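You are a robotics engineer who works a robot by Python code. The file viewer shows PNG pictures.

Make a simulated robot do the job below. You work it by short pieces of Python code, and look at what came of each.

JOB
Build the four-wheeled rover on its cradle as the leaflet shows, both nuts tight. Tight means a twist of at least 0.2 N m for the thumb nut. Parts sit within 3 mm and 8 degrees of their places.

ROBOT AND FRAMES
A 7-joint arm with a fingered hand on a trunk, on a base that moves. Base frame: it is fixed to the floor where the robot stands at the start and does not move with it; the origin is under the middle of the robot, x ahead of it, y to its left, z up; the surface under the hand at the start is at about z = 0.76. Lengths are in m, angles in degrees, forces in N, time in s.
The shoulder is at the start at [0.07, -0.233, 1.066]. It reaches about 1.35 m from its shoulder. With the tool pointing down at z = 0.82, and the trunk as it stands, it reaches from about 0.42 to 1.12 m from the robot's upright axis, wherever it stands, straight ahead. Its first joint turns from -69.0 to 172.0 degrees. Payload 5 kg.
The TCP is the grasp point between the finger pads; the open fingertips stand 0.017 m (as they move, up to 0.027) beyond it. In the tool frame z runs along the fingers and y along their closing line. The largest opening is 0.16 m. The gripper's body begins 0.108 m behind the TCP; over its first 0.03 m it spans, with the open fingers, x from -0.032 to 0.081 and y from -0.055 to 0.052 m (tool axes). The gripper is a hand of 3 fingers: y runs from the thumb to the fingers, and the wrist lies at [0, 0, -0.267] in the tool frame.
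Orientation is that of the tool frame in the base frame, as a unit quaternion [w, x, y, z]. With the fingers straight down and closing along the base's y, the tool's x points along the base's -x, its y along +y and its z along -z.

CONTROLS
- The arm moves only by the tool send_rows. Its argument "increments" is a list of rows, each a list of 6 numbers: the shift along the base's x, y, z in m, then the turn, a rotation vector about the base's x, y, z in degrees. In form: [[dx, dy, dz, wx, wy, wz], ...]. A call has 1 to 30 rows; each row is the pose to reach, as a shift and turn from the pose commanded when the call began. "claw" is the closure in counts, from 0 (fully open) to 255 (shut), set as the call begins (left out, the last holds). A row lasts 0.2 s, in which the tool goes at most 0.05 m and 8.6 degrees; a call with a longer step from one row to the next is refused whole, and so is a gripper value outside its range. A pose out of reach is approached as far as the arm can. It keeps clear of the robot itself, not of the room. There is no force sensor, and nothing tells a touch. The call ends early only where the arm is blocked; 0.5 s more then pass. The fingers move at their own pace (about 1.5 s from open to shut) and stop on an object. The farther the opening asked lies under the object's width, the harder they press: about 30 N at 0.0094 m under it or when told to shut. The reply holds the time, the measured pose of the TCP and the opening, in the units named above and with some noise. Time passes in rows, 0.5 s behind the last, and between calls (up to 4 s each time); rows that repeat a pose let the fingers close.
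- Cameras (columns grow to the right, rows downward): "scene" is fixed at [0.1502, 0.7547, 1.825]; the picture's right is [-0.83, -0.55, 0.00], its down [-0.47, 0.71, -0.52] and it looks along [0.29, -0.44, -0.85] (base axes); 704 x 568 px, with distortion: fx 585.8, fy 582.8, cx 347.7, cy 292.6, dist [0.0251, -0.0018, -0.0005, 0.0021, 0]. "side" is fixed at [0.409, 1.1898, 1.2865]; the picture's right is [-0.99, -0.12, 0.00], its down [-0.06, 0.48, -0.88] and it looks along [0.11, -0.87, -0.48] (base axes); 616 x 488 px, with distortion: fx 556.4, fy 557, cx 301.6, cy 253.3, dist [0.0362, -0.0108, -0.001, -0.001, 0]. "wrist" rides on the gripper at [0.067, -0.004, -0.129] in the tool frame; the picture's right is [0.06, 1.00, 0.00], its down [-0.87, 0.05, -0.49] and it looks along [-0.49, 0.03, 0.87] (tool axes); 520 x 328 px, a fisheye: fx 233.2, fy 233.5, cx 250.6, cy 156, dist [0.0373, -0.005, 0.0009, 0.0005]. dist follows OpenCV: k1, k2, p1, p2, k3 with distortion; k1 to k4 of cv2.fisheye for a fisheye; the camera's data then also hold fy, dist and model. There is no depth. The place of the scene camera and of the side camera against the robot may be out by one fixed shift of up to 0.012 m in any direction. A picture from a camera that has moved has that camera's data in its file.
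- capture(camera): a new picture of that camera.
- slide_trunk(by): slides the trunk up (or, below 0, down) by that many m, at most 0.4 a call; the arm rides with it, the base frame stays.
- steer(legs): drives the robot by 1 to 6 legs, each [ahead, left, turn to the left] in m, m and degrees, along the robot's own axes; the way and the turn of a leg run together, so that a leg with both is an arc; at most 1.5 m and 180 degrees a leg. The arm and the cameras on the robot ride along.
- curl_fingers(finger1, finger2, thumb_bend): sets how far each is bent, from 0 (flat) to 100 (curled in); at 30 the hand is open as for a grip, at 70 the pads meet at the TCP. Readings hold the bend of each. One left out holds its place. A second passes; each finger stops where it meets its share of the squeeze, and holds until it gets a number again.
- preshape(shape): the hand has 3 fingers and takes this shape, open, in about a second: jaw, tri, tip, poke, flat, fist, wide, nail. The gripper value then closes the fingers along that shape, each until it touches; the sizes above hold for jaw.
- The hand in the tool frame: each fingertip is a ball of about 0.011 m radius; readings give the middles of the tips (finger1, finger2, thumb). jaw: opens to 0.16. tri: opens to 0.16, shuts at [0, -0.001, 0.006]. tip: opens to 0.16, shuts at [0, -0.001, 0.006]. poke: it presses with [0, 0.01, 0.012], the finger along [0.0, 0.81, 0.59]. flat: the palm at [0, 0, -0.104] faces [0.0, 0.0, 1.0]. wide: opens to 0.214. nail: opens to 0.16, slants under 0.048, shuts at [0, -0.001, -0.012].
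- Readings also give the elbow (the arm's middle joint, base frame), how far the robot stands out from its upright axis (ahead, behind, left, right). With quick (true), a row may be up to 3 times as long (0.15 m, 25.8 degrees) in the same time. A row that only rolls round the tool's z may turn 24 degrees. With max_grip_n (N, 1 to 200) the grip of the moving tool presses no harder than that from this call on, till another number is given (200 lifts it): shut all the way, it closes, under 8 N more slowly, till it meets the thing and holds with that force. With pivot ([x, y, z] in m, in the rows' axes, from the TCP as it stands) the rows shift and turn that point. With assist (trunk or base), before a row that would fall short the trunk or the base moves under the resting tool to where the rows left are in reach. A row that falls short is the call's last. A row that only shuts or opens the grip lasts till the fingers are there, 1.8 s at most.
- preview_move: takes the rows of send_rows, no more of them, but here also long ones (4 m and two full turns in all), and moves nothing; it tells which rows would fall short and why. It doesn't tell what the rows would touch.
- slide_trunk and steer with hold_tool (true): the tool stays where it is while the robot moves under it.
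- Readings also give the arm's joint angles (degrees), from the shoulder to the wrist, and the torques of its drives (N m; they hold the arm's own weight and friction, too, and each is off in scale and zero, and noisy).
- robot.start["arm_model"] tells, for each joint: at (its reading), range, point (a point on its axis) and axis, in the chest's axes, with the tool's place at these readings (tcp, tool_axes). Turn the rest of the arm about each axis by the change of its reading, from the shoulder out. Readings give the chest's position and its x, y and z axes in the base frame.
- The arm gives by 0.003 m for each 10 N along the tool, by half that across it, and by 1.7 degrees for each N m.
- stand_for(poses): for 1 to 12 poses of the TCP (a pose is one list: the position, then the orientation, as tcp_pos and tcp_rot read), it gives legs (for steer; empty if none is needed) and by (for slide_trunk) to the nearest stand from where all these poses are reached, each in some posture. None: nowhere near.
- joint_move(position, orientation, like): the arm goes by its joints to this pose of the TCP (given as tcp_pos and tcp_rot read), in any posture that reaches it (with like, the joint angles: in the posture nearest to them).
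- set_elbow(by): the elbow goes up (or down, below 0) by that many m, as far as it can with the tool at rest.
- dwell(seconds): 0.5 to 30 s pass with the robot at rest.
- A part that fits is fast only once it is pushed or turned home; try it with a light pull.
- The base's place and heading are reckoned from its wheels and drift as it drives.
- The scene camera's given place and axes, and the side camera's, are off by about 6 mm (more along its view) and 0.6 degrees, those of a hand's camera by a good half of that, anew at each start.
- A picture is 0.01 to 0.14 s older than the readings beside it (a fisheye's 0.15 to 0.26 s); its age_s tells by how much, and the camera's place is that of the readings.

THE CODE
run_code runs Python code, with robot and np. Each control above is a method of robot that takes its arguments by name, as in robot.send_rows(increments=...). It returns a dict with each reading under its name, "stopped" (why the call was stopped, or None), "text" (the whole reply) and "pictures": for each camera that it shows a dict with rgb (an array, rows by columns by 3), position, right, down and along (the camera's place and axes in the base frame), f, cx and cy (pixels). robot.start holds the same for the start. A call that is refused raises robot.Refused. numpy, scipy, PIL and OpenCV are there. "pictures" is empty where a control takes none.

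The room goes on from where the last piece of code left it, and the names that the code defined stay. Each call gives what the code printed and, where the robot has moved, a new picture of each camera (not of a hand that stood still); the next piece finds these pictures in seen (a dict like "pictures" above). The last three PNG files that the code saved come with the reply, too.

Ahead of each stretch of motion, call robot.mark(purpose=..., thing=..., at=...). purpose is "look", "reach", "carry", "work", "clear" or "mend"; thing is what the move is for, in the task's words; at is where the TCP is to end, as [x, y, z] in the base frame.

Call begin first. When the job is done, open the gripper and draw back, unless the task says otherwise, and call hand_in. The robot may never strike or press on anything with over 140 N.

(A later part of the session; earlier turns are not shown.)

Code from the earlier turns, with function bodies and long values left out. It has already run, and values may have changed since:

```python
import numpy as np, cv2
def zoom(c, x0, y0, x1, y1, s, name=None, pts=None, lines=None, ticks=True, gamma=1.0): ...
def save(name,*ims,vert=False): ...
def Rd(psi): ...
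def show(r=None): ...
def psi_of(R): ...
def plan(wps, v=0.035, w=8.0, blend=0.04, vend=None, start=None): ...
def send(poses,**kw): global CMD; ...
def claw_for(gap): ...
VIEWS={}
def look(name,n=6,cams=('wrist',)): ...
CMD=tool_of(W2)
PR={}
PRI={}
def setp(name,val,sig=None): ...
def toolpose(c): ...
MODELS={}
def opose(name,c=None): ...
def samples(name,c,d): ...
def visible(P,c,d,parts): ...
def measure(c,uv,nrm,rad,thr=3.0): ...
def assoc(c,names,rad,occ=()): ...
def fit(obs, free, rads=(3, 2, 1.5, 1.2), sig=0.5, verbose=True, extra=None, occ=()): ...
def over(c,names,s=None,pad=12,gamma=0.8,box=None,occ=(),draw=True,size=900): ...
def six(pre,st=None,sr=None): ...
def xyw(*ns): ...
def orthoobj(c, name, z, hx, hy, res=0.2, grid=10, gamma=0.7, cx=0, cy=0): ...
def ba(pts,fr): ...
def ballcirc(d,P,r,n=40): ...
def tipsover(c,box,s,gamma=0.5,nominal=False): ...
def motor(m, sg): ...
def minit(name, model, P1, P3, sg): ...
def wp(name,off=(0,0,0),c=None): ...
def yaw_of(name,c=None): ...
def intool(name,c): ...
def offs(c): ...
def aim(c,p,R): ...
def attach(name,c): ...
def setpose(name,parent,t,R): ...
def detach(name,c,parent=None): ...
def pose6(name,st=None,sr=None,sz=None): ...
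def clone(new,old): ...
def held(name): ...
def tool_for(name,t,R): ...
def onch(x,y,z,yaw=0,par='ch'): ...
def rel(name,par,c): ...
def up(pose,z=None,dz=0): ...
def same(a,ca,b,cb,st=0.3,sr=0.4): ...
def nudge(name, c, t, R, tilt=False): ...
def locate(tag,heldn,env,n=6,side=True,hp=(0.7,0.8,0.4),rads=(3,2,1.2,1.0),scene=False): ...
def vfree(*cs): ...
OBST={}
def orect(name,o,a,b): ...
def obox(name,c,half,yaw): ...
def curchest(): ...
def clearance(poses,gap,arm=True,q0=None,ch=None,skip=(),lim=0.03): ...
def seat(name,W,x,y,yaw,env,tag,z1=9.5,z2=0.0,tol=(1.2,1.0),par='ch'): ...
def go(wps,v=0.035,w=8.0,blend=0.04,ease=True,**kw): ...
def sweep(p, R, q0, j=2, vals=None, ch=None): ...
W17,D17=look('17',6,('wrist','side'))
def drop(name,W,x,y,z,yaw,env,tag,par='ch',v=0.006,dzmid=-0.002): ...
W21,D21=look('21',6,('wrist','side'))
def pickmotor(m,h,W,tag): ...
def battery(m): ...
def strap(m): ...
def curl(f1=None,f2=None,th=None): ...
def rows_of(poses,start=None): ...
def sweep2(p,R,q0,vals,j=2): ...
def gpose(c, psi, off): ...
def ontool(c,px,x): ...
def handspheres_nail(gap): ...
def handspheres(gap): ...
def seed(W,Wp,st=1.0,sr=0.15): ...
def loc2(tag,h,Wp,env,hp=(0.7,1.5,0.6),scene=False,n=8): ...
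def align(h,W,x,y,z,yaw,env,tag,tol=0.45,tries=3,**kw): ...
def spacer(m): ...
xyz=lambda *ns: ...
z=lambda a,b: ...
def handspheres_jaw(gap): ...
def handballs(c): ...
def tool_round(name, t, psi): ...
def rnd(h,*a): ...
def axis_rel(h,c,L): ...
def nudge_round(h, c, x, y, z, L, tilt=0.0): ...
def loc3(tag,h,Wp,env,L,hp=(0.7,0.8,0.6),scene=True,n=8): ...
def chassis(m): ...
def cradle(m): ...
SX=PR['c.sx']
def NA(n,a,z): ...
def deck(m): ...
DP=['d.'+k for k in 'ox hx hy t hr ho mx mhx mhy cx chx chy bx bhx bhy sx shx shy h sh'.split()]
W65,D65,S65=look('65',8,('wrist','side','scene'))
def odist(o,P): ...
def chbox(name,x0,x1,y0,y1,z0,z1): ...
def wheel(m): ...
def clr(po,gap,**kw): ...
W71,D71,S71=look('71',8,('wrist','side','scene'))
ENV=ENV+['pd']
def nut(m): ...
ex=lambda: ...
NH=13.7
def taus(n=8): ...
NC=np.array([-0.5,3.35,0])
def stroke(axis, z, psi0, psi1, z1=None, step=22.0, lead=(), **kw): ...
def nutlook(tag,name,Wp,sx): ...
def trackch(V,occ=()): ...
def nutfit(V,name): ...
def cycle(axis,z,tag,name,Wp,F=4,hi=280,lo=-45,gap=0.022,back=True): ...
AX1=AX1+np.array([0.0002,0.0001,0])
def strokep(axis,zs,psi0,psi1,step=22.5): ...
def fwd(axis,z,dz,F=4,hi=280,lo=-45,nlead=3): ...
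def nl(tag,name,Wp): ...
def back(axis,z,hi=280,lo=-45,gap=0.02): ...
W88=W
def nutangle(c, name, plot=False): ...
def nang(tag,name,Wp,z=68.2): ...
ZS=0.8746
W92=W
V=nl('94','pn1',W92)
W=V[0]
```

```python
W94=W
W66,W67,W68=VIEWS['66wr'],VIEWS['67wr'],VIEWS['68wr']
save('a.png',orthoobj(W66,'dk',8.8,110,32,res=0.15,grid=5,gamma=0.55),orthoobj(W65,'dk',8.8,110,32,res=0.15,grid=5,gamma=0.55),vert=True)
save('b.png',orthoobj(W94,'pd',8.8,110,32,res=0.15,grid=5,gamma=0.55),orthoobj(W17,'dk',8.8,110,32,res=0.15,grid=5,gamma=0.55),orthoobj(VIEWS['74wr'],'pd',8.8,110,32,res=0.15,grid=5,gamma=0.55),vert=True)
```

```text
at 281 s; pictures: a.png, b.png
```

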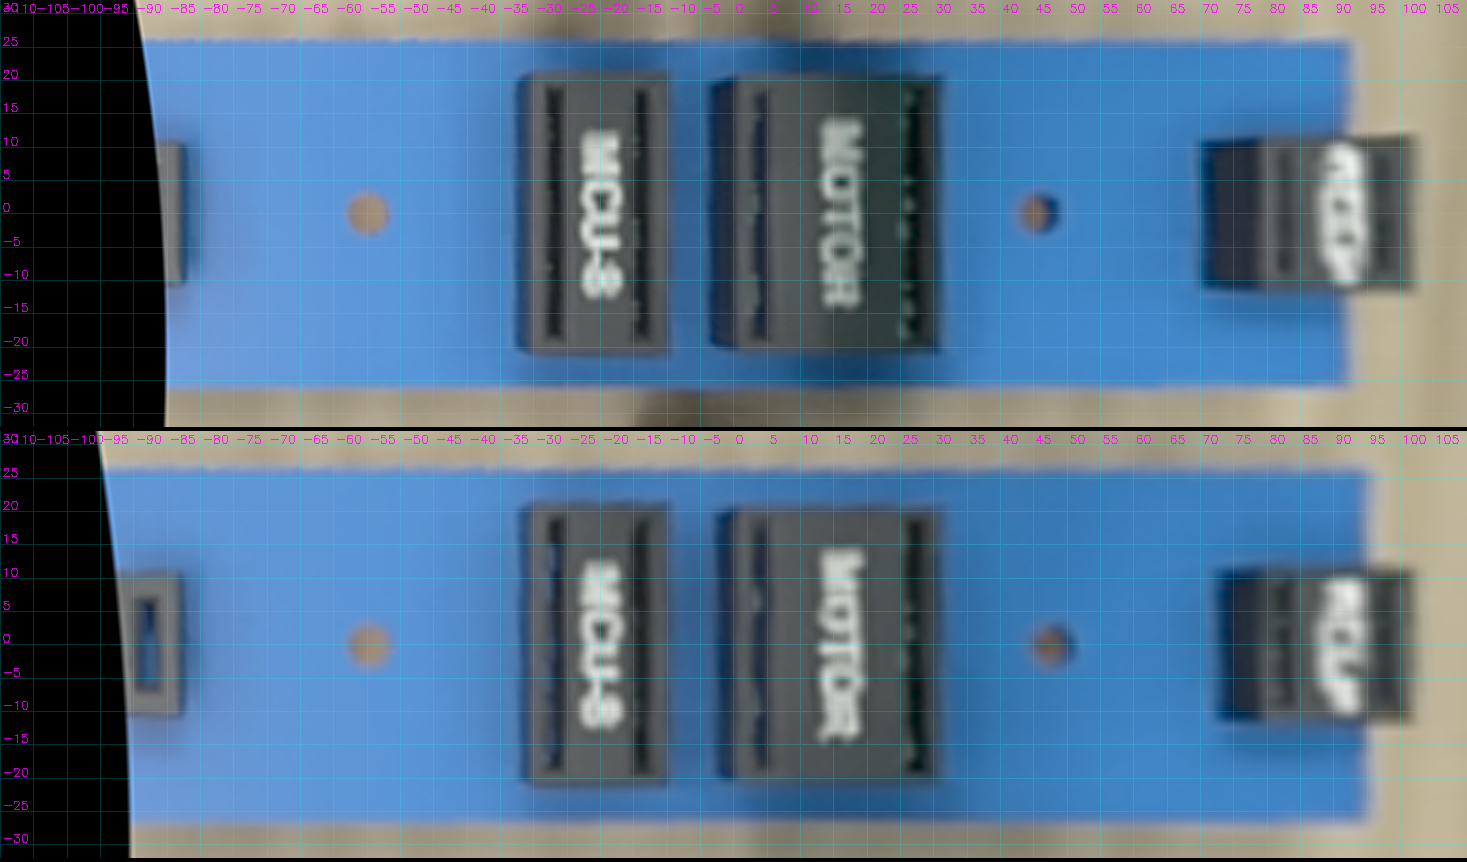

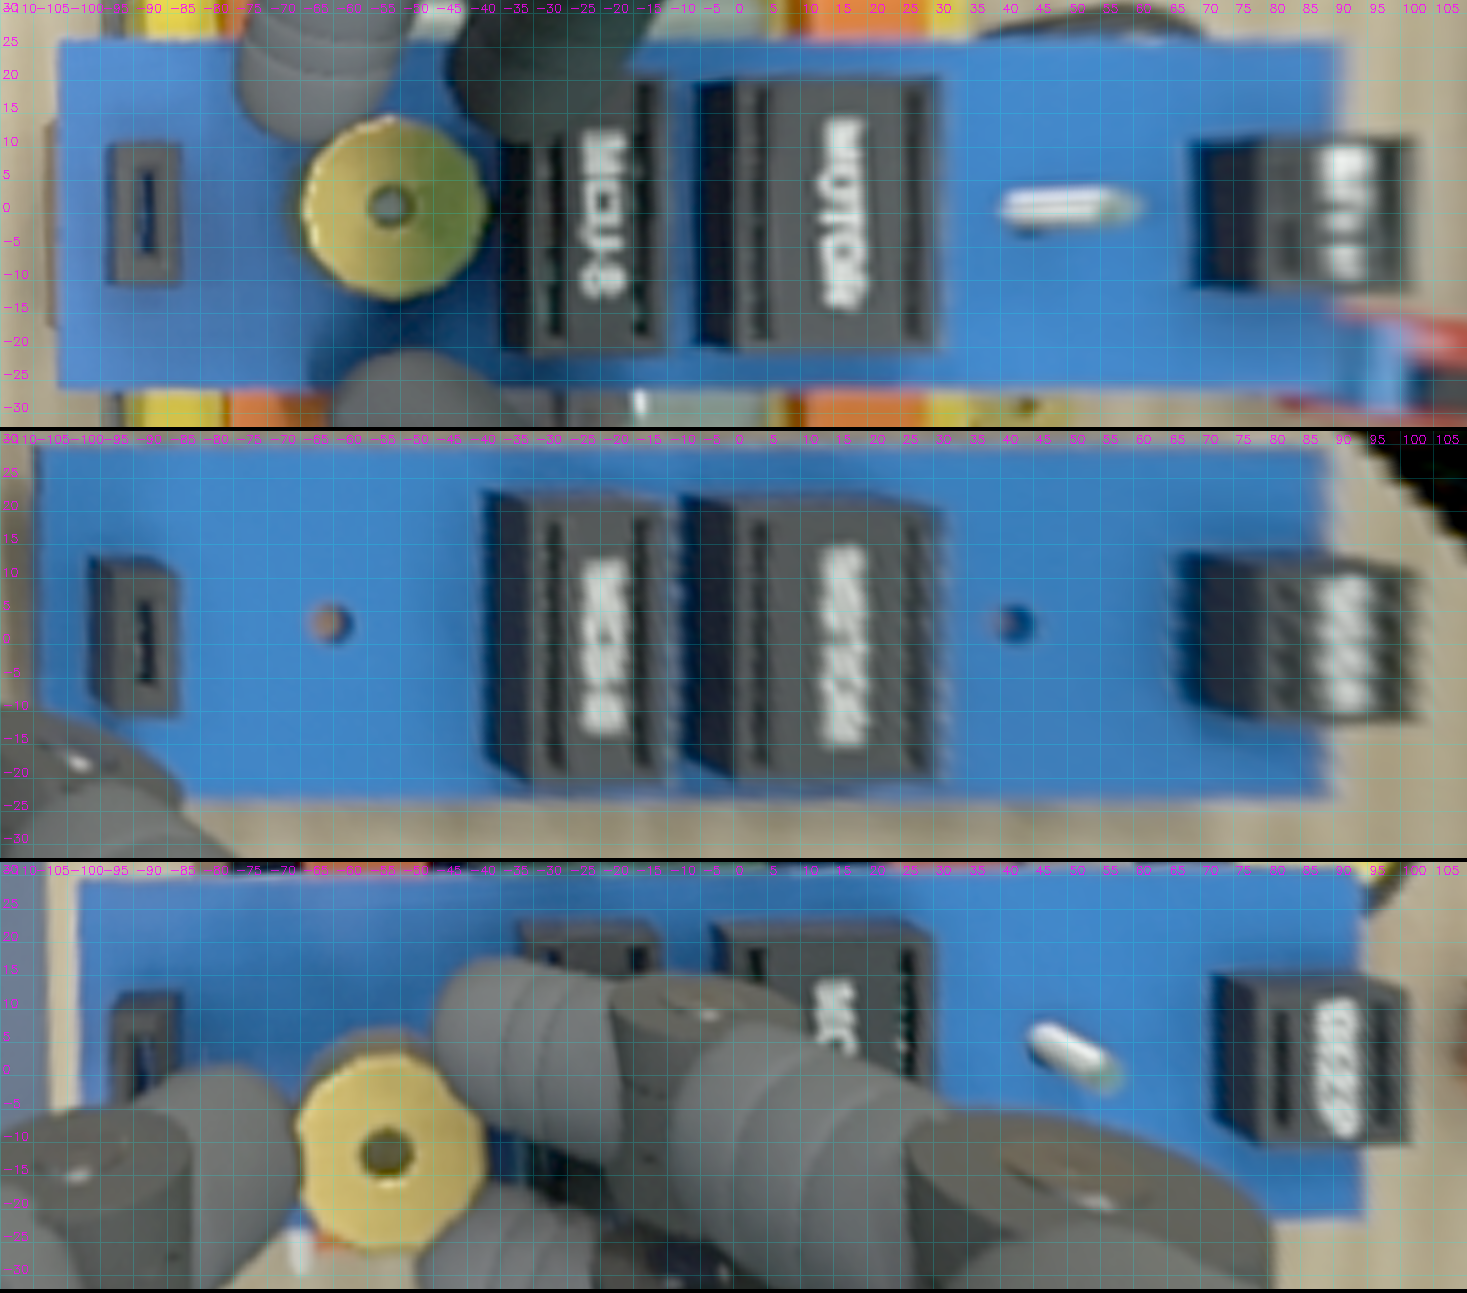

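```python
for k,v in dict(cx=-20,chx=10.7,chy=21.2,mx=15.75,mhx=15.45,mhy=20.8,bx=90.7,bhx=11.6,bhy=11.7,sx=-88,shx=5.2,shy=10.8,h=8.8,sh=9).items(): setp('d.'+k,v,0.3)
for k,v in dict(cs=6.55,csl=19,ms=11.5,msl=18.5,bs=7.6,bsl=9,sw=1.25,ssw=1.7,ssl=7).items(): setp('d.'+k,v,0.4)
def deck(m):
    g=lambda k:PR['d.'+k]
    m.box(g('ox')-g('hx'),g('ox')+g('hx'),-g('hy'),g('hy'),-g('t'),0,n=(40,12,0),wb=0.4)
    for s in(1,-1): m.circle((s*g('ho'),0,0),2,g('hr'),14,1.0)
    for k in 'mcbs':
        h=g('sh') if k=='s' else g('h')
        m.box(g(k+'x')-g(k+'hx'),g(k+'x')+g(k+'hx'),-g(k+'hy'),g(k+'hy'),0,h,n=(7,10,3),wb=0.6,w=0.8)
        if k!='s':
            for s in(1,-1):
                x=g(k+'x')+s*g(k+'s'); m.rect(x-g('sw'),x+g('sw'),-g(k+'sl'),g(k+'sl'),h,1,6,0.35)
        else: m.rect(g('sx')-g('ssw'),g('sx')+g('ssw'),-g('ssl'),g('ssl'),h,1,5,0.5)
MODELS['deck']=deck
DP2=DP+['d.'+k for k in 'cs csl ms msl bs bsl sw ssw ssl'.split()]
W66,W65=VIEWS['66wr'],VIEWS['65wr']
fit([(W65,['dk']),(W66,['dk']),(W17,['dk']),(W21,['dk']),(VIEWS['64si'],['dk'])],vfree(W65,W66,W17,W21)+DP2,rads=(1.0,0.8,0.8))
chbox('skC',-30.7,-9.3,-21.3,21.3,54,62.8); OBST['stud1']=('c',onch(-SX,0,61.5)[0],0.013,0.0075)
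PR['pn1.z']=68.5; ENV=ENV+['pn1']
g=gpose(np.r_[wp('n1')[:2],0.779],187,(0,3.3,0)); hov=up(g,dz=0.035)
wps=[up(CMD,0.905),(np.r_[hov[0][:2]+[-0.004,0.002],0.90],Rd(-16.5+170)),(hov[0]+[0,0,0.04],Rd(186)),hov]
kw=dict(v=[0.02,0.04,0.03,0.02],w=20,blend=[0.01,0.03,0.01])
po=plan(wps,**kw); clr(po,0.026,skip=('n1',),lim=0.025); print(np.round([np.r_[p,psi_of(R)] for p,R in po],3))
```

```text
65wr n375 med0.17 | 66wr n360 med0.15 | 17wr n342 med0.16 | 21wr n300 med0.20 | 64si n449 med0.14
d.ox 1.74(0.13), d.hx 101.74(0.15), d.hy 27.93(0.04), d.t 3.80(0.01), d.hr 3.21(0.05), d.ho 53.86(0.07), d.mx 15.99(0.11), d.mhx 15.36(0.07), d.mhy 20.88(0.08), d.cx -19.88(0.09), d.chx 10.44(0.07), d.chy 21.44(0.07), d.bx 90.90(0.16), d.bhx 11.50(0.12), d.bhy 11.86(0.10), d.sx -88.00(0.12), d.shx 4.87(0.09), d.shy 10.87(0.10), d.h 8.52(0.10), d.sh 9.12(0.17), d.cs 6.51(0.17), d.csl 18.97(0.31), d.ms 11.55(0.19), d.msl 18.47(0.37), d.bs 7.68(0.29), d.bsl 8.99(0.39), d.sw 1.17(0.13), d.ssw 1.56(0.24), d.ssl 7.02(0.31)
{'deck': (12.3, 16, 29), 'skM': (19.4, 5, 12), 'skC': (13.7, 0, 12), 'skB': (11.4, 16, 30), 'skS': (19.7, 0, 0), 'stud1': (10.0, 0, 0), 'stud2': (23.2, 6, 12)} rows 17 ik err 0.0000 margin (12.1, 1, array([  92.,   19., -116.,  132.,  -69.,  -15.,  124.])) q end [  86.   32. -117.  113.  -64.  -14. -101.]
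[[   0.41     0.483    0.896  -16.5  ]
 [   0.421    0.478    0.905   -6.438]
 [   0.441    0.468    0.904   12.606]
 [   0.461    0.458    0.904   31.649]
 [   0.48     0.448    0.903   50.693]
 [   0.5      0.438    0.902   69.736]
 [   0.52     0.428    0.902   88.78 ]
 [   0.54     0.418    0.901  107.823]
 [   0.56     0.408    0.901  126.867]
 [   0.577    0.4      0.897  145.91 ]
 [   0.589    0.394    0.883  164.954]
 [   0.592    0.393    0.858 -176.787]
 [   0.592    0.392    0.839 -173.62 ]
 [   0.592    0.392    0.822 -173.208]
 [   0.592    0.392    0.816 -173.059]
 [   0.592    0.392    0.815 -173.014]
 [   0.592    0.392    0.814 -173.   ]]
at 281 s; pictures: none, as the robot has not moved
```

```python
robot.mark(purpose='reach',thing='second thumb nut',at=[float(x) for x in g[0]])
try: send(po,claw=claw_for(0.027),max_grip_n=6)
except robot.Refused as e:
    print('refused',e); kw['w']=8.4; send(plan(wps,**kw),claw=claw_for(0.027),max_grip_n=6)
show()
W95,D95,S95=look('95',8,('wrist','side','scene')); seed(W95,VIEWS['71wr'],1.5)
for k in xyz('n1'): PRI[k]=(PR[k],0.5 if k[-1]!='z' else 0.2)
fit([(W95,['n1','w1','pd','ch']),(D71,['n1']),(S65,['n1'])],vfree(W95)+xyz('n1'),rads=(3,2,1.2,1.0),verbose=2,occ=ENV)
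print(intool('n1',W95)[0],offs(W95)[0]*1e3)
save('a.png',over(W95,['n1','w1'],size=800,pad=40),over(D95,['pn1'],size=500,pad=15,occ=ENV))
fit([(D95,['pn1']),(S95,['pn1'])],['pn1.z'],occ=ENV)
```

```text
refused row 2 steps farther than a row can; nothing moved
t 288.3 stop None p [0.5889 0.3914 0.8161] psi -173.35 z [-0.0003  0.006  -1.    ] gap 0.0259 q [90.9, 29.8, -124.2, 114.1, -58.3, -12.6, -98.2] 
  tau [49.2, 1.14, 14.2, 2.98, -0.16, -0.3, -0.24] tips [[0.0149, 0.0242, 0.0059], [-0.0137, 0.0241, 0.0068], [-0.0001, -0.0254, 0.0052]] base [-0.0282, 0.4374, 7.7] chest [-0.0217, 0.43, 1.4164]
95 tool [0.5884 0.391  0.8149] psi -173.46 z [-0.0012  0.0033 -1.    ] meas-cmd mm [-3.66 -1.43  0.94] deg [ 0.19  0.07 -0.46] gap 0.0259
95wr n302 med0.38 | 71si n76 med0.17 | 65sc n54 med0.30
v95wr.x 2.86(0.12), v95wr.y -0.07(0.07), v95wr.z 2.05(0.18), v95wr.rx -0.09(0.09), v95wr.ry 0.07(0.10), v95wr.rz -0.18(0.07), n1.x 592.33(0.13), n1.y 388.61(0.12), n1.z 774.18(0.16)
[ -0.9204   2.4751 -42.8033] [-0.8028 -1.4978  2.9874]
95si n79 med0.20 | 95sc n72 med0.13
pn1.z 68.51(0.21)
at 288 s; pictures: scene, wrist, side, a.png
```

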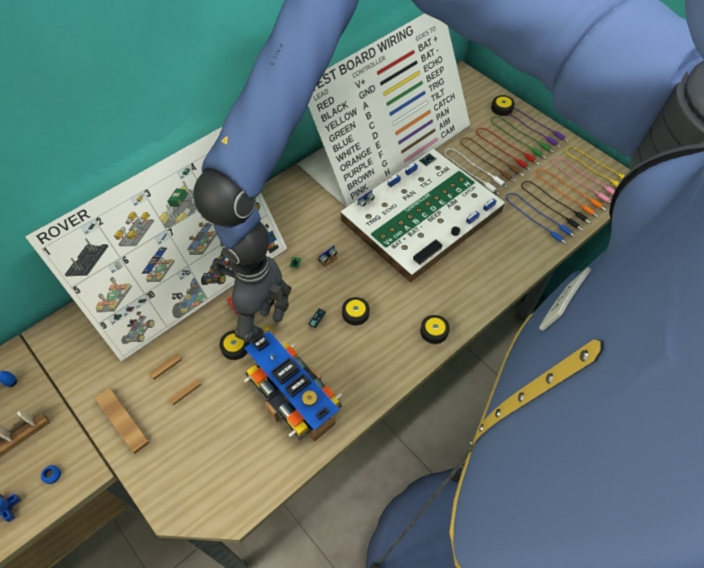

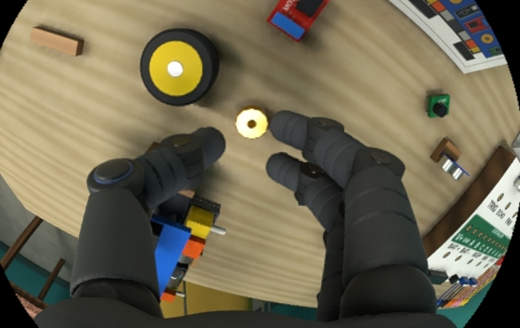

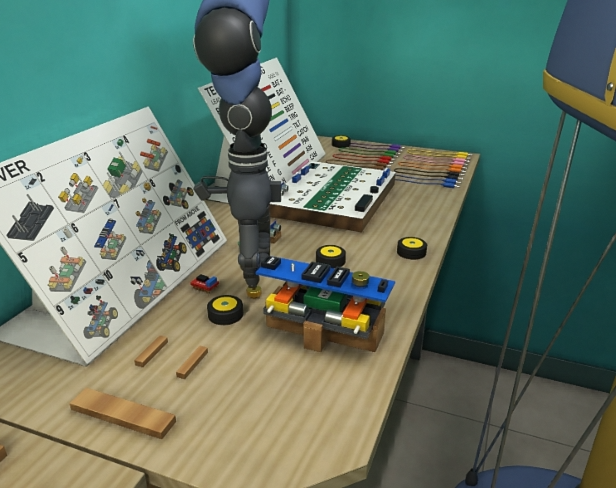

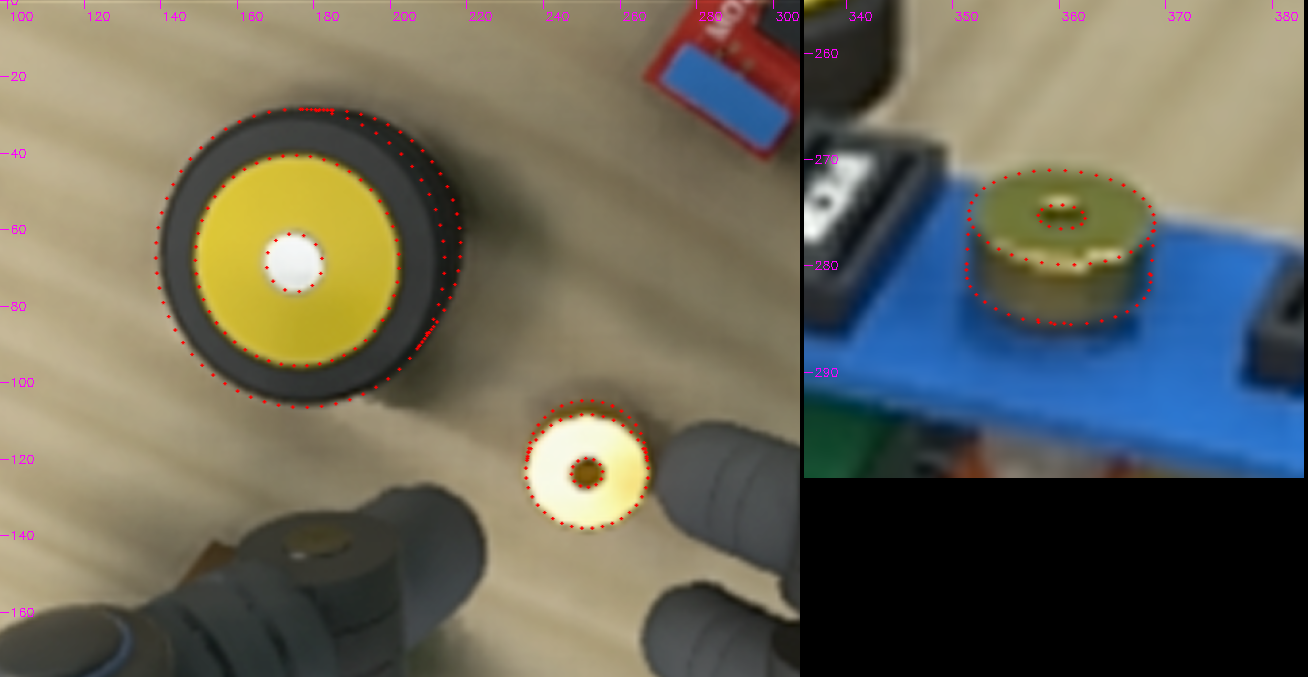

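```python
g=gpose(np.r_[wp('n1')[:2],0.7795],187,(-0.3,3.3,0))
p,R=aim(W95,*g); p[2]=0.7795-0.002
go([(p,R)],v=0.016)
W96,D96=look('96',8,('wrist','side')); seed(W96,W95)
fit([(W96,['n1','pd','ch'])],vfree(W96),rads=(2.5,1.5,1.0),verbose=2,occ=ENV)
print(intool('n1',W96),toolpose(W96)[0]); show()
save('a.png',over(W96,['n1'],size=700,pad=40),tipsover(D96,(215,250,295,330),8))
```

```text
96 tool [0.5903 0.3936 0.7788] psi -172.47 z [-0.0014 -0.0046 -1.    ] meas-cmd mm [-2.15  0.25  1.25] deg [-0.17  0.22 -0.11] gap 0.0259
96wr n128 med0.30
v96wr.x 1.75(0.13), v96wr.y -1.30(0.08), v96wr.z 2.04(0.16), v96wr.rx -0.04(0.09), v96wr.ry 0.03(0.11), v96wr.rz -0.03(0.09)
(array([ 0.1684,  3.6612, -6.6345]), array([  0.3005,  -0.1113, 172.5019])) [0.592  0.3923 0.7808]
t 289.4 stop None p [0.5901 0.392  0.7791] psi -172.43 z [ 0.0001 -0.002  -1.    ] gap 0.0259 q [88.1, 28.7, -125.0, 111.2, -56.8, -14.1, -100.8] 
  tau [49.33, 2.45, 13.68, 2.47, -0.26, -0.26, -0.33] tips [[0.0149, 0.0242, 0.0059], [-0.0137, 0.0241, 0.0068], [-0.0001, -0.0254, 0.0052]] base [-0.0282, 0.4374, 7.7] chest [-0.0217, 0.4304, 1.4164]
at 289 s; pictures: scene, wrist, side, a.png
```

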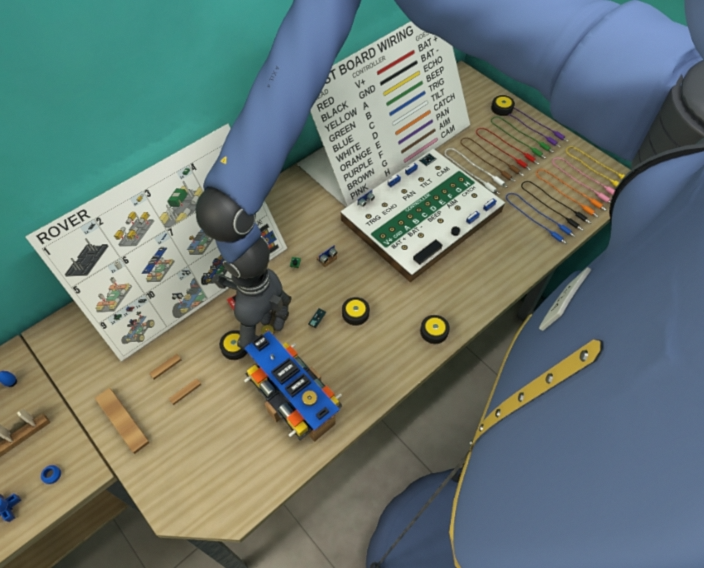

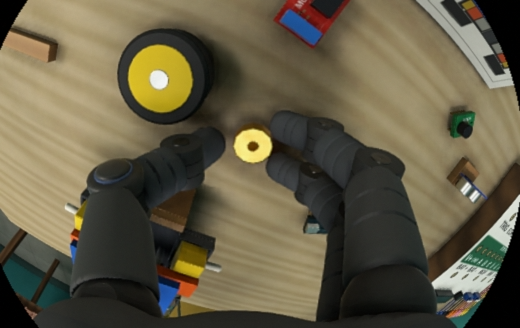

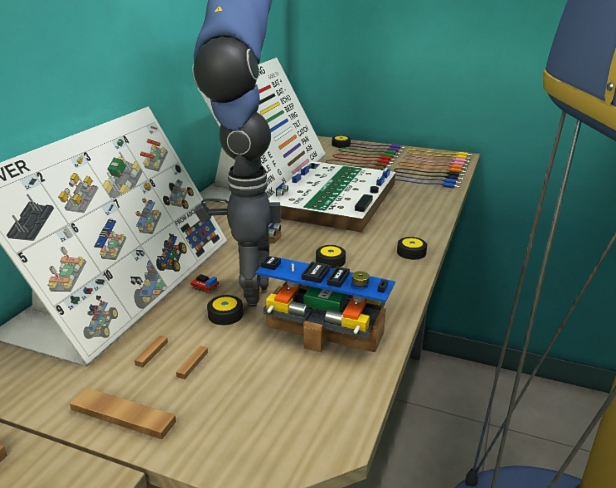

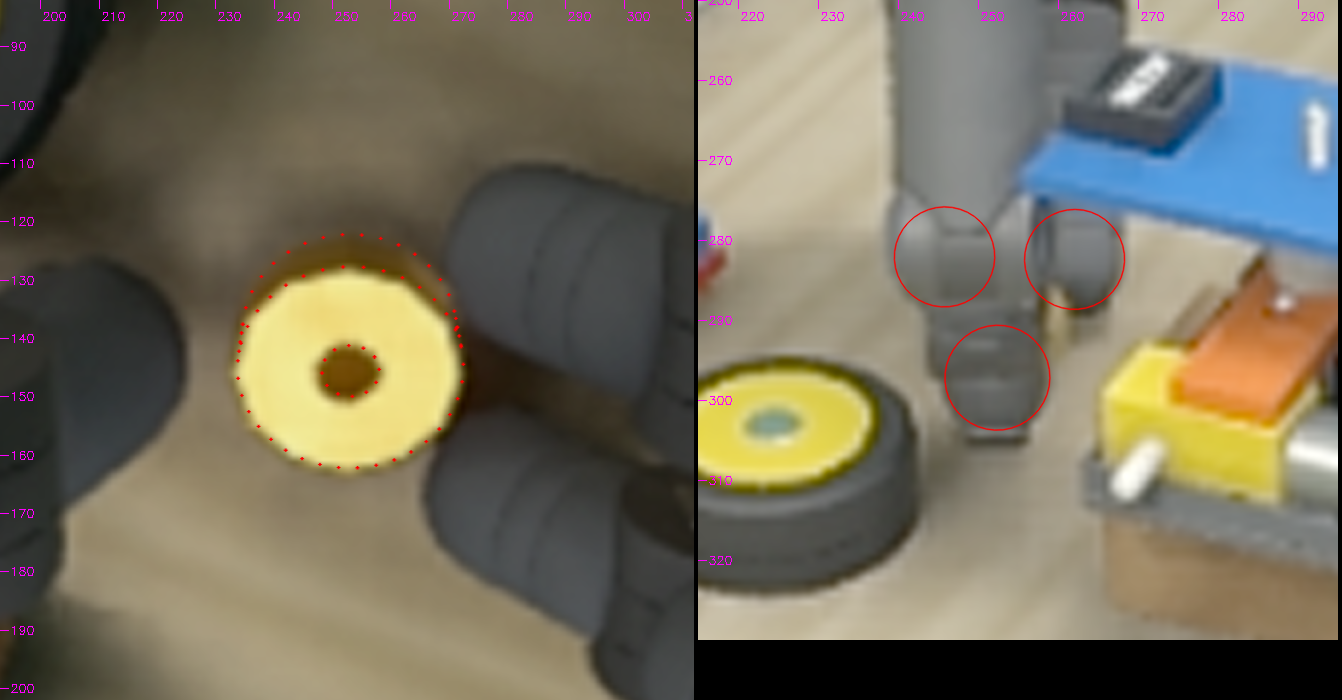

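```python
send([up(CMD,dz=-0.001)]*4,claw=255,max_grip_n=6); show()
W97=look('97',8); seed(W97,W96,0.6)
fit([(W97,['pd','ch'])],vfree(W97),rads=(2.5,1.5,1.0),verbose=2,occ=ENV)
clone('hn1','n1'); attach('hn1',W97)
fit([(W97,['hn1'])],rnd('hn1',1.0,1.0,0.5),rads=(3,2,1.5,1.0))
print(opose('hn1',W97)[0])
save('a.png',over(W97,['hn1'],pad=40,size=700))
```

```text
t 290.5 stop None p [0.59   0.3928 0.7782] psi -172.43 z [-0.002  -0.0001 -1.    ] gap 0.0152 q [88.0, 28.8, -125.0, 111.2, -56.7, -14.2, -100.9] 
  tau [48.71, 1.83, 12.3, 2.66, -0.64, -0.29, -0.2] tips [[0.0145, 0.0183, 0.0061], [-0.0148, 0.0182, 0.0063], [0.0002, -0.0196, 0.0051]] base [-0.0282, 0.4374, 7.7] chest [-0.0218, 0.4302, 1.4164]
97 tool [0.5906 0.3918 0.7782] psi -172.45 z [-0.0005 -0.0023 -1.    ] meas-cmd mm [-1.83 -1.58  1.66] deg [-0.04  0.17 -0.1 ] gap 0.0152
97wr n61 med0.32
v97wr.x 0.72(0.25), v97wr.y 0.91(0.18), v97wr.z 0.52(0.18), v97wr.rx -0.03(0.10), v97wr.ry 0.01(0.11), v97wr.rz -0.03(0.10)
97wr n48 med0.26
hn1.x 0.89(0.23), hn1.y 1.70(0.11), hn1.z -4.66(0.45), hn1.rx -0.11(0.90), hn1.ry 1.02(0.79)
[0.5907 0.3909 0.774 ]
at 291 s; pictures: scene, wrist, side, a.png
```

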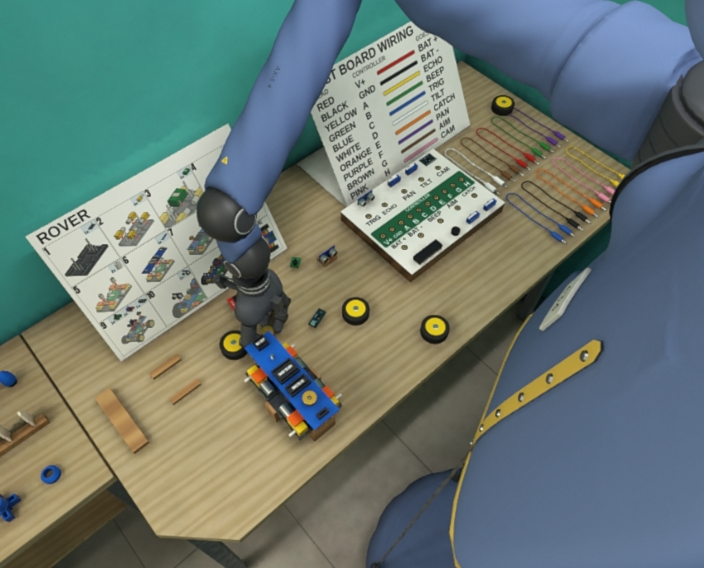

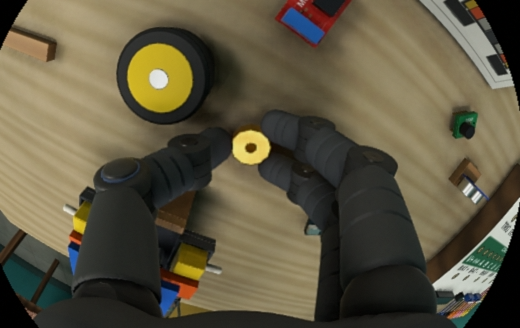

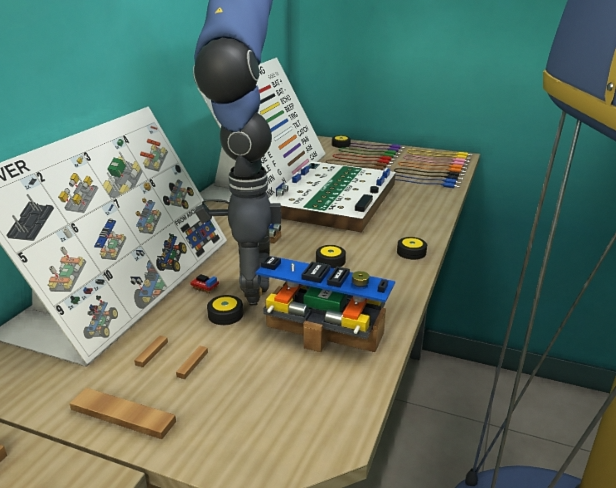

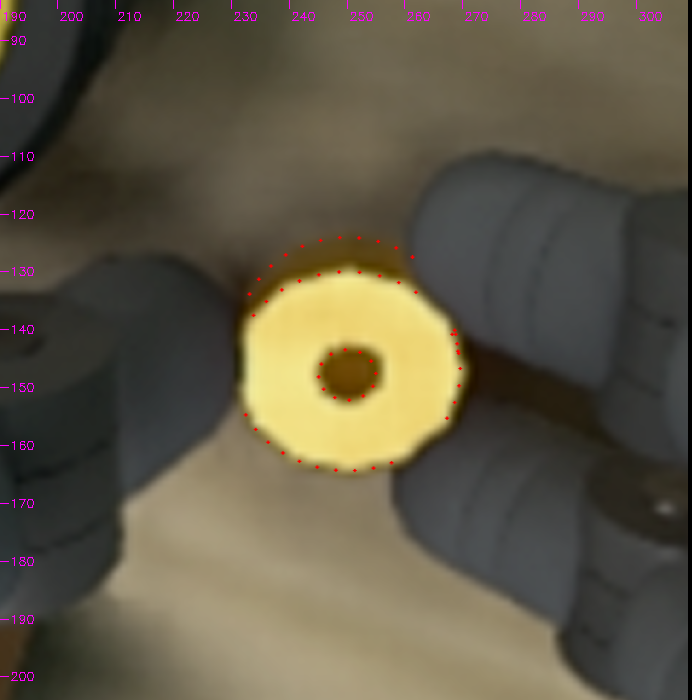

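```python
OBST.pop('n1')
p,R=gpose(onch(SX,0,69.5+NH)[0],262,(PR['hn1.x'],PR['hn1.y'],PR['hn1.z'])); tg=(p-np.array([-0.0005,-0.0008,0.0015]),R)
wps=[up(CMD,dz=0.015),(CMD[0]+[0.001,0,0.085],Rd(188)),(np.r_[CMD[0][:2]+[-0.008,0.006],0.902],Rd(204)),(tg[0]+[0.002,-0.002,0.009],Rd(256)),tg]
kw=dict(v=[0.008,0.03,0.03,0.04,0.01],w=8.4,blend=[0,0.01,0.02,0.006])
po=plan(wps,**kw); clr(po,0.016,lim=0.02)
robot.mark(purpose='carry',thing='second thumb nut',at=[float(x) for x in tg[0]-[0,0,0.008]])
send(po); show()
V=look('98',8,('wrist','side','scene')); W=V[0]; seed(W,VIEWS['75wr'],1.5); trackch(V,['hn1'])
fit([(W,ENV+['hn1'])]+[(c,['hn1']) for c in V[1:]],vfree(W)+rnd('hn1',0.5,0.8,0.5),rads=(2.5,1.5,1.0),verbose=2,occ=ENV)
print(axis_rel('hn1',W,NH),offs(W)[0]*1e3)
save('a.png',over(W,['hn1','pd','ch'],occ=ENV,size=800),over(V[1],['hn1'],occ=ENV,size=600,pad=25))
```

```text
{'deck': (10.4, 1, 30), 'skM': (7.7, 16, 24), 'skB': (7.9, 16, 12), 'w1': (13.1, 0, 25), 'stud2': (12.7, 16, 24)} rows 17 ik err 0.0000 margin (14.1, 16, array([  94.,   24., -119.,  123.,  -65.,  -12., -158.])) q end [  94.   24. -119.  123.  -65.  -12. -158.]
t 294.2 stop None p [0.5124 0.4606 0.8913] psi -97.87 z [-0.0043 -0.0011 -1.    ] gap 0.0149 q [98.7, 20.7, -124.4, 124.2, -59.4, -9.8, -155.9] 
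  tau [48.39, 1.59, 13.01, 1.92, -0.12, -0.11, -0.17] tips [[0.0145, 0.0183, 0.0061], [-0.0148, 0.0182, 0.0063], [0.0002, -0.0196, 0.0051]] base [-0.0282, 0.4374, 7.7] chest [-0.0219, 0.4306, 1.4129]
98 tool [0.5133 0.4599 0.8919] psi -97.89 z [-0.0028 -0.0023 -1.    ] meas-cmd mm [ 0.35 -0.41  1.9 ] deg [-0.13  0.16  0.11] gap 0.0149
98wr n619 med0.39 | 98si n915 med0.23 | 98sc n819 med0.27
ch.x 461.99(0.08), ch.y 472.85(0.10), ch.yaw -15.96(0.07), pd.x 0.39(0.11), pd.y -0.24(0.11), pd.yaw 0.23(0.10)
98wr n740 med0.36 | 98si n51 med0.34 | 98sc n39 med0.22
v98wr.x 0.67(0.10), v98wr.y 0.47(0.11), v98wr.z -0.75(0.16), v98wr.rx -0.05(0.09), v98wr.ry 0.09(0.08), v98wr.rz -0.28(0.05), hn1.x 0.53(0.17), hn1.y 2.24(0.10), hn1.z -4.71(0.29), hn1.rx -0.03(0.72), hn1.ry 0.92(0.62)
(array([55.71,  2.09, 82.79]), array([55.63,  2.25, 69.09])) [1.0203 0.0598 1.1531]
at 294 s; pictures: scene, wrist, side, a.png
```

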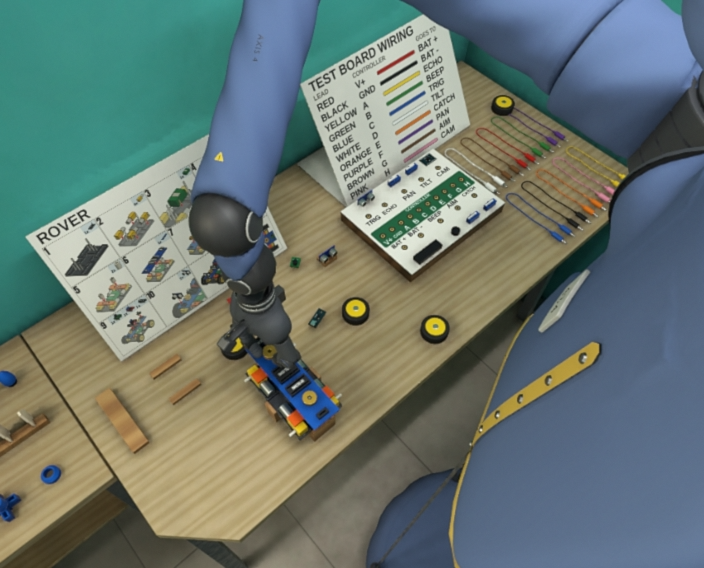

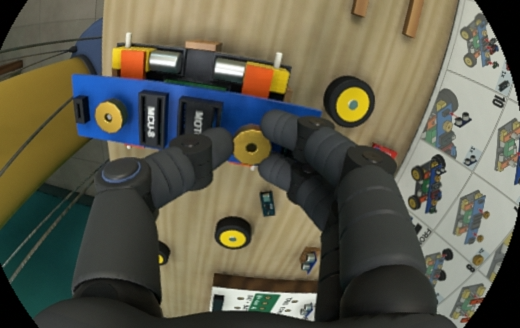

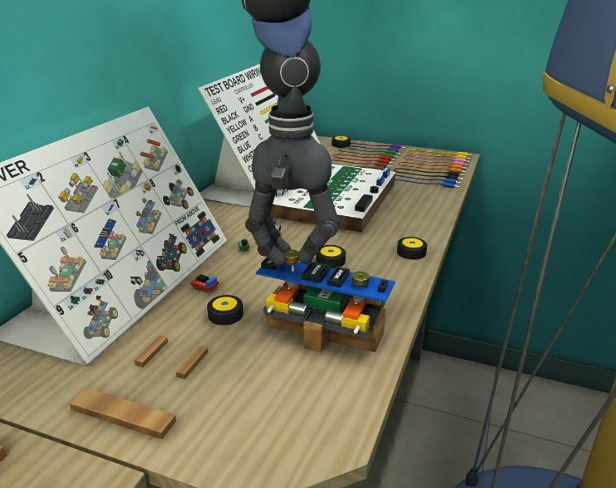

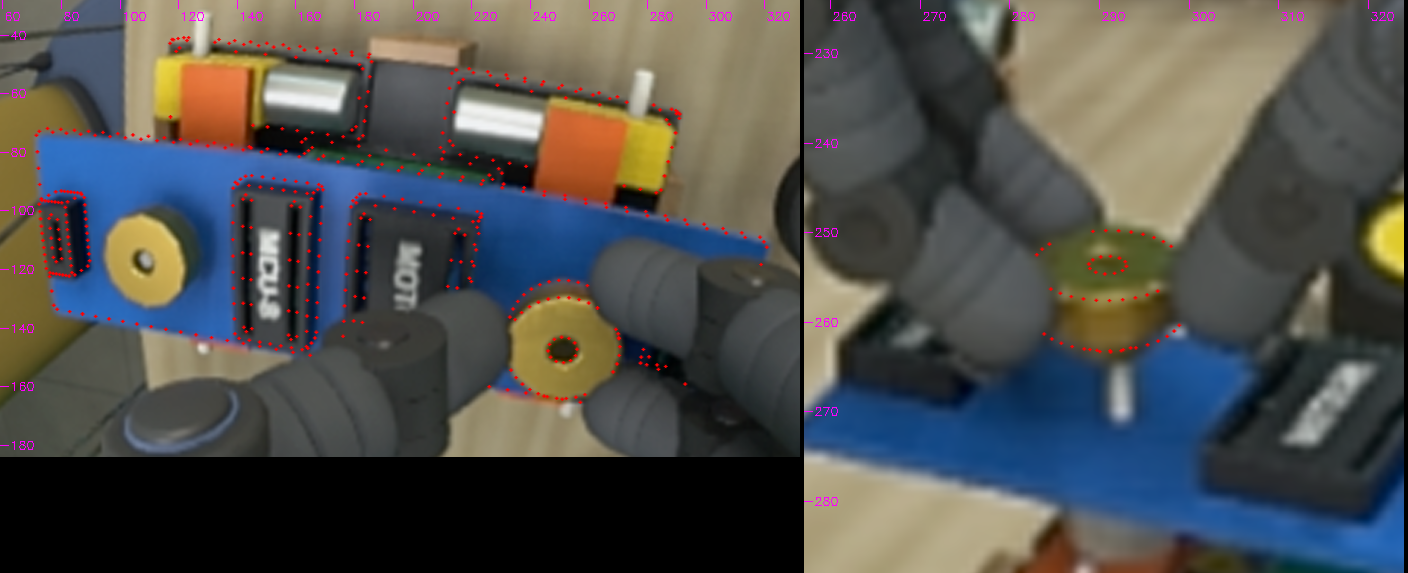

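```python
go([nudge_round('hn1',W,SX,0,66.2,NH)],v=0.005)
V=loc3('99','hn1',W,ENV,NH,hp=(0.4,0.7,0.4)); W=V[0]
save('a.png',over(W,['hn1','pd','ch'],occ=ENV,size=800),over(V[1],['hn1'],occ=ENV,size=600,pad=25))
```

```text
99 tool [0.5102 0.459  0.8886] psi -97.94 z [-0.0031 -0.0014 -1.    ] meas-cmd mm [-0.41  0.28  1.53] deg [-0.08  0.18  0.06] gap 0.0149
99wr n906 med0.37 | 99si n52 med0.31 | 99sc n38 med0.31
v99wr.x 0.05(0.09), v99wr.y -0.32(0.10), v99wr.z -0.09(0.13), v99wr.rx -0.12(0.07), v99wr.ry 0.17(0.07), v99wr.rz -0.21(0.04), hn1.x 0.42(0.15), hn1.y 2.38(0.10), hn1.z -4.56(0.25), hn1.rx -0.01(0.64), hn1.ry 0.72(0.57)
axis (array([52.72, -0.49, 80.34]), array([52.63, -0.39, 66.64])) offs [-0.35 -0.03  1.44]
at 295 s; pictures: scene, wrist, side, a.png
```

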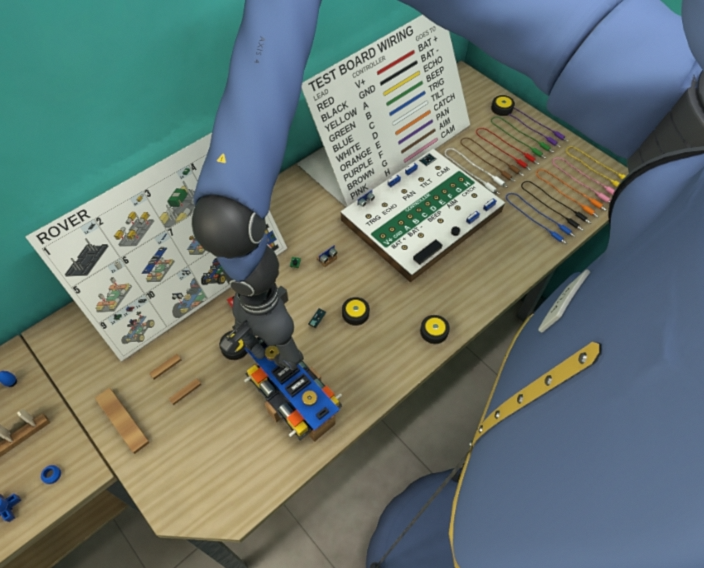

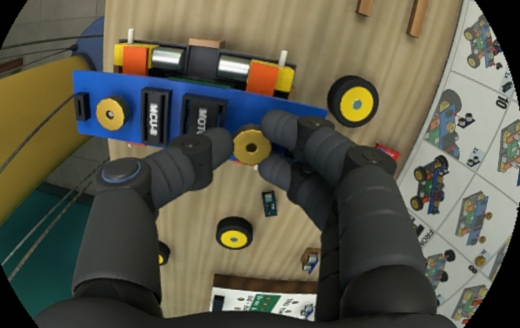

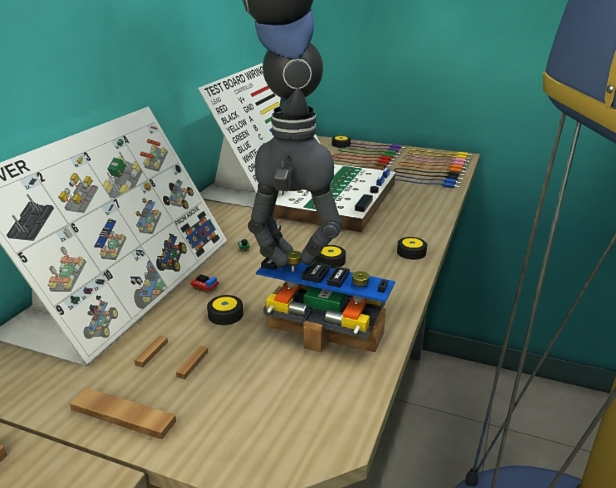

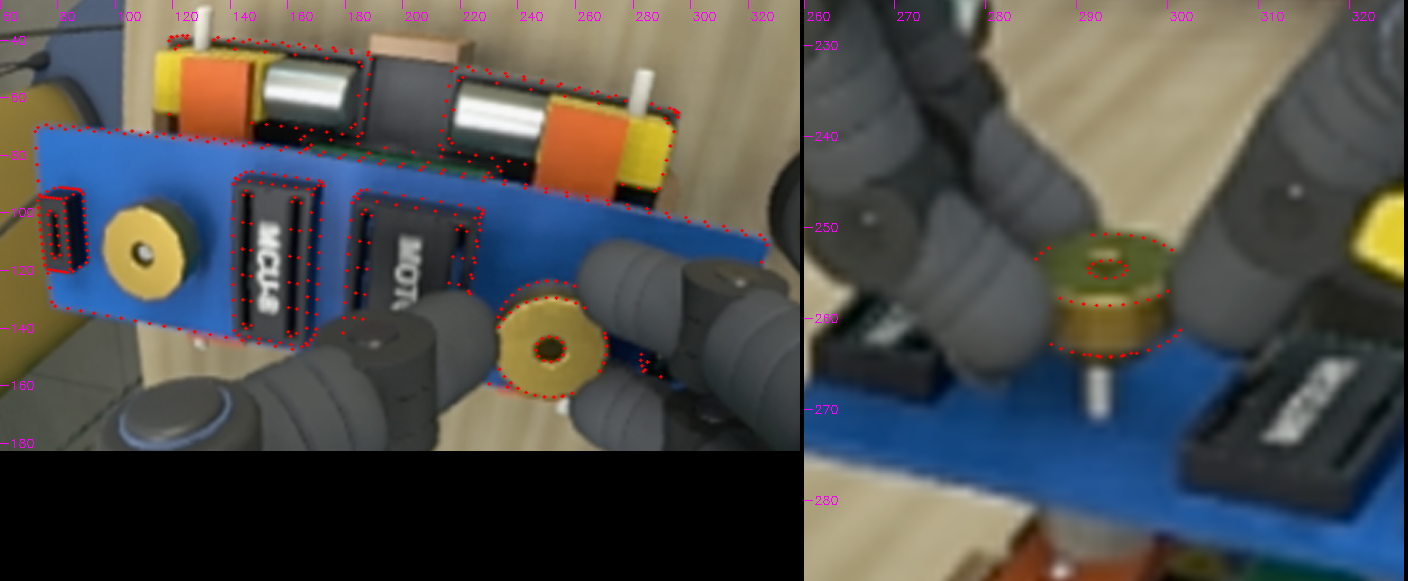

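```python
go([nudge_round('hn1',W,SX,0,65.6,NH)],v=0.003)
V=loc3('100','hn1',W,ENV,NH,hp=(0.4,0.7,0.4)); W=V[0]
save('a.png',over(W,['hn1','pd','ch'],occ=ENV,size=800),over(V[1],['hn1'],occ=ENV,size=600,pad=25))
```

```text
100 tool [0.5106 0.457  0.8863] psi -97.99 z [-0.0037 -0.0017 -1.    ] meas-cmd mm [-1.29 -1.7   0.3 ] deg [-0.1   0.21  0.02] gap 0.0149
100wr n904 med0.35 | 100si n52 med0.24 | 100sc n37 med0.29
v100wr.x 0.83(0.09), v100wr.y 1.65(0.10), v100wr.z 0.79(0.14), v100wr.rx -0.12(0.07), v100wr.ry 0.16(0.07), v100wr.rz -0.17(0.04), hn1.x 0.36(0.15), hn1.y 2.39(0.09), hn1.z -4.45(0.25), hn1.rx -0.08(0.64), hn1.ry 0.53(0.56)
axis (array([53.82, -0.1 , 79.06]), array([53.72, -0.05, 65.36])) offs [-0.46 -0.06  1.09]
at 296 s; pictures: scene, wrist, side, a.png
```

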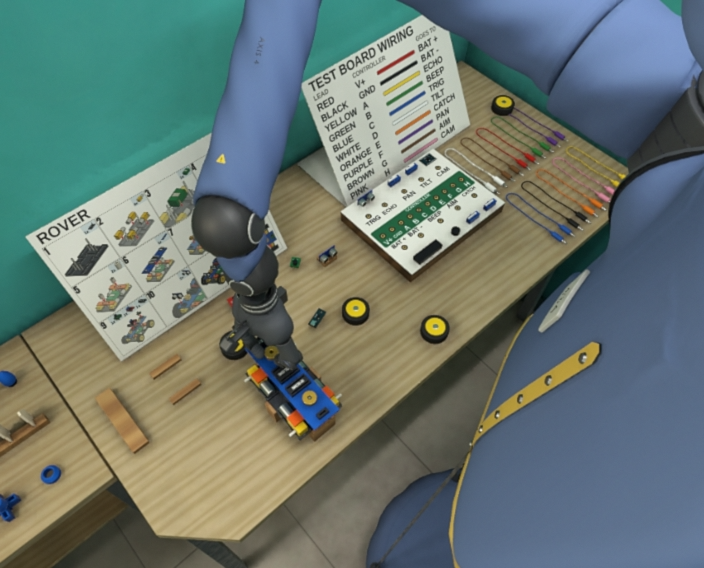

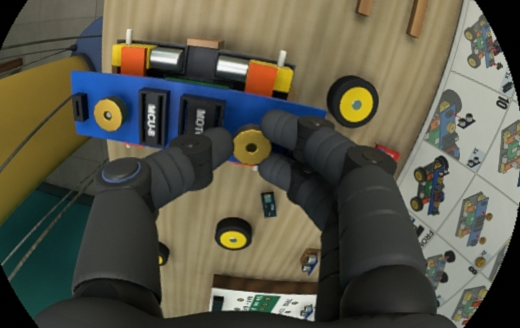

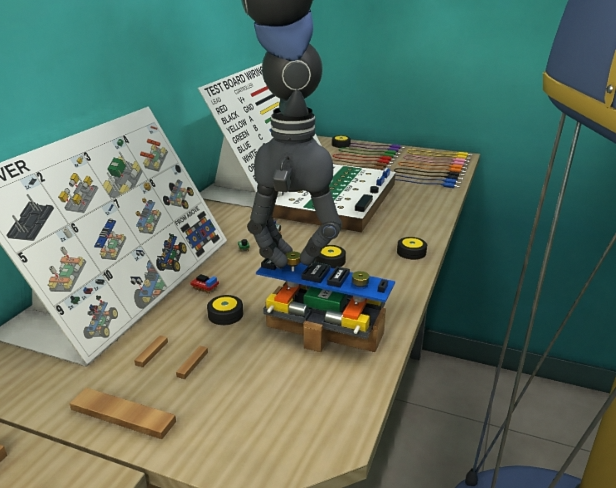

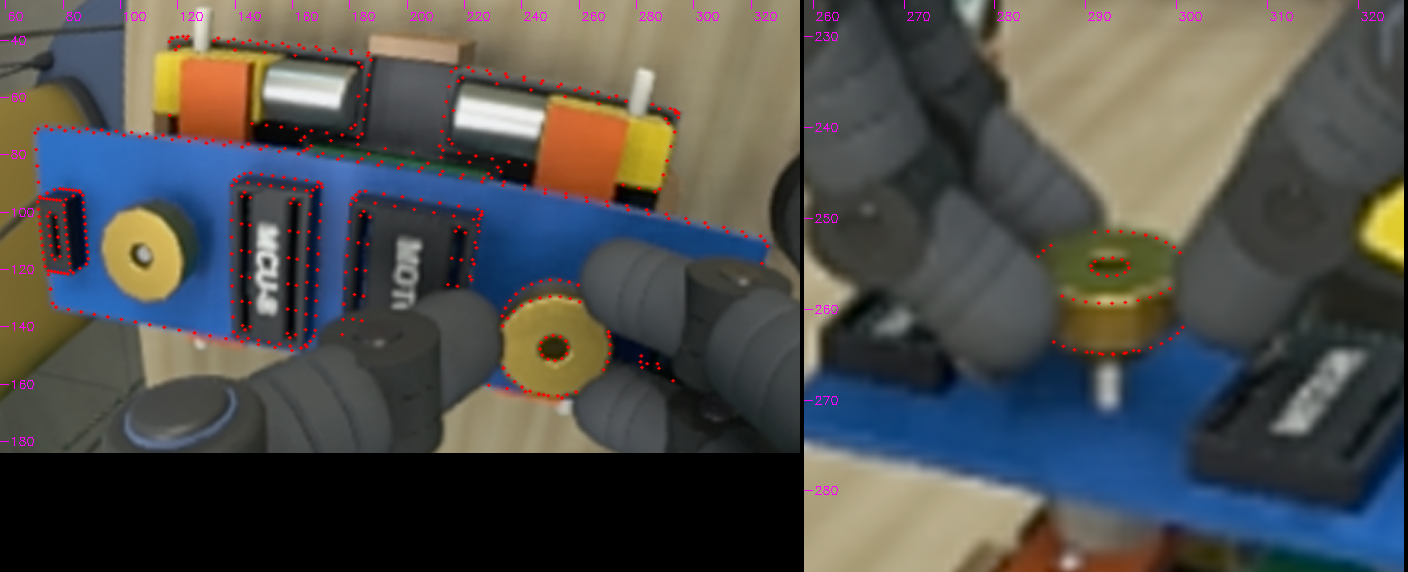

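```python
go([nudge_round('hn1',W,SX,0,61.3,NH)],v=0.002)
V=loc3('101','hn1',W,ENV,NH,hp=(0.4,1.0,0.8)); W=V[0]; show()
save('a.png',over(W,['hn1'],occ=ENV,size=600,pad=25),over(V[1],['hn1'],occ=ENV,size=600,pad=25))
```

```text
101 tool [0.5122 0.4587 0.8841] psi -97.86 z [-0.0056 -0.0018 -1.    ] meas-cmd mm [ 0.19 -0.04  2.07] deg [-0.1   0.32  0.14] gap 0.0153
101wr n891 med0.36 | 101si n48 med0.28 | 101sc n37 med0.25
v101wr.x -0.34(0.09), v101wr.y -0.24(0.09), v101wr.z 0.68(0.14), v101wr.rx -0.07(0.07), v101wr.ry 0.18(0.07), v101wr.rz -0.25(0.04), hn1.x 0.33(0.17), hn1.y 2.48(0.10), hn1.z -4.24(0.30), hn1.rx -0.29(0.86), hn1.ry 0.08(0.67)
axis (array([54.37, -0.15, 76.86]), array([54.19, -0.21, 63.16])) offs [-0.15 -0.29  2.75]
t 296.5 stop None p [0.509  0.458  0.8855] psi -97.87 z [-0.0056  0.0004 -1.    ] gap 0.0153 q [98.1, 20.8, -124.7, 124.0, -59.1, -10.3, -156.2] 
  tau [44.33, 1.5, 10.29, 1.55, -0.46, -0.33, -0.33] tips [[0.0145, 0.0183, 0.0061], [-0.0146, 0.0182, 0.0059], [-0.0002, -0.0185, 0.0053]] base [-0.0282, 0.4374, 7.7] chest [-0.0224, 0.4292, 1.414]
at 297 s; pictures: scene, wrist, side, a.png
```

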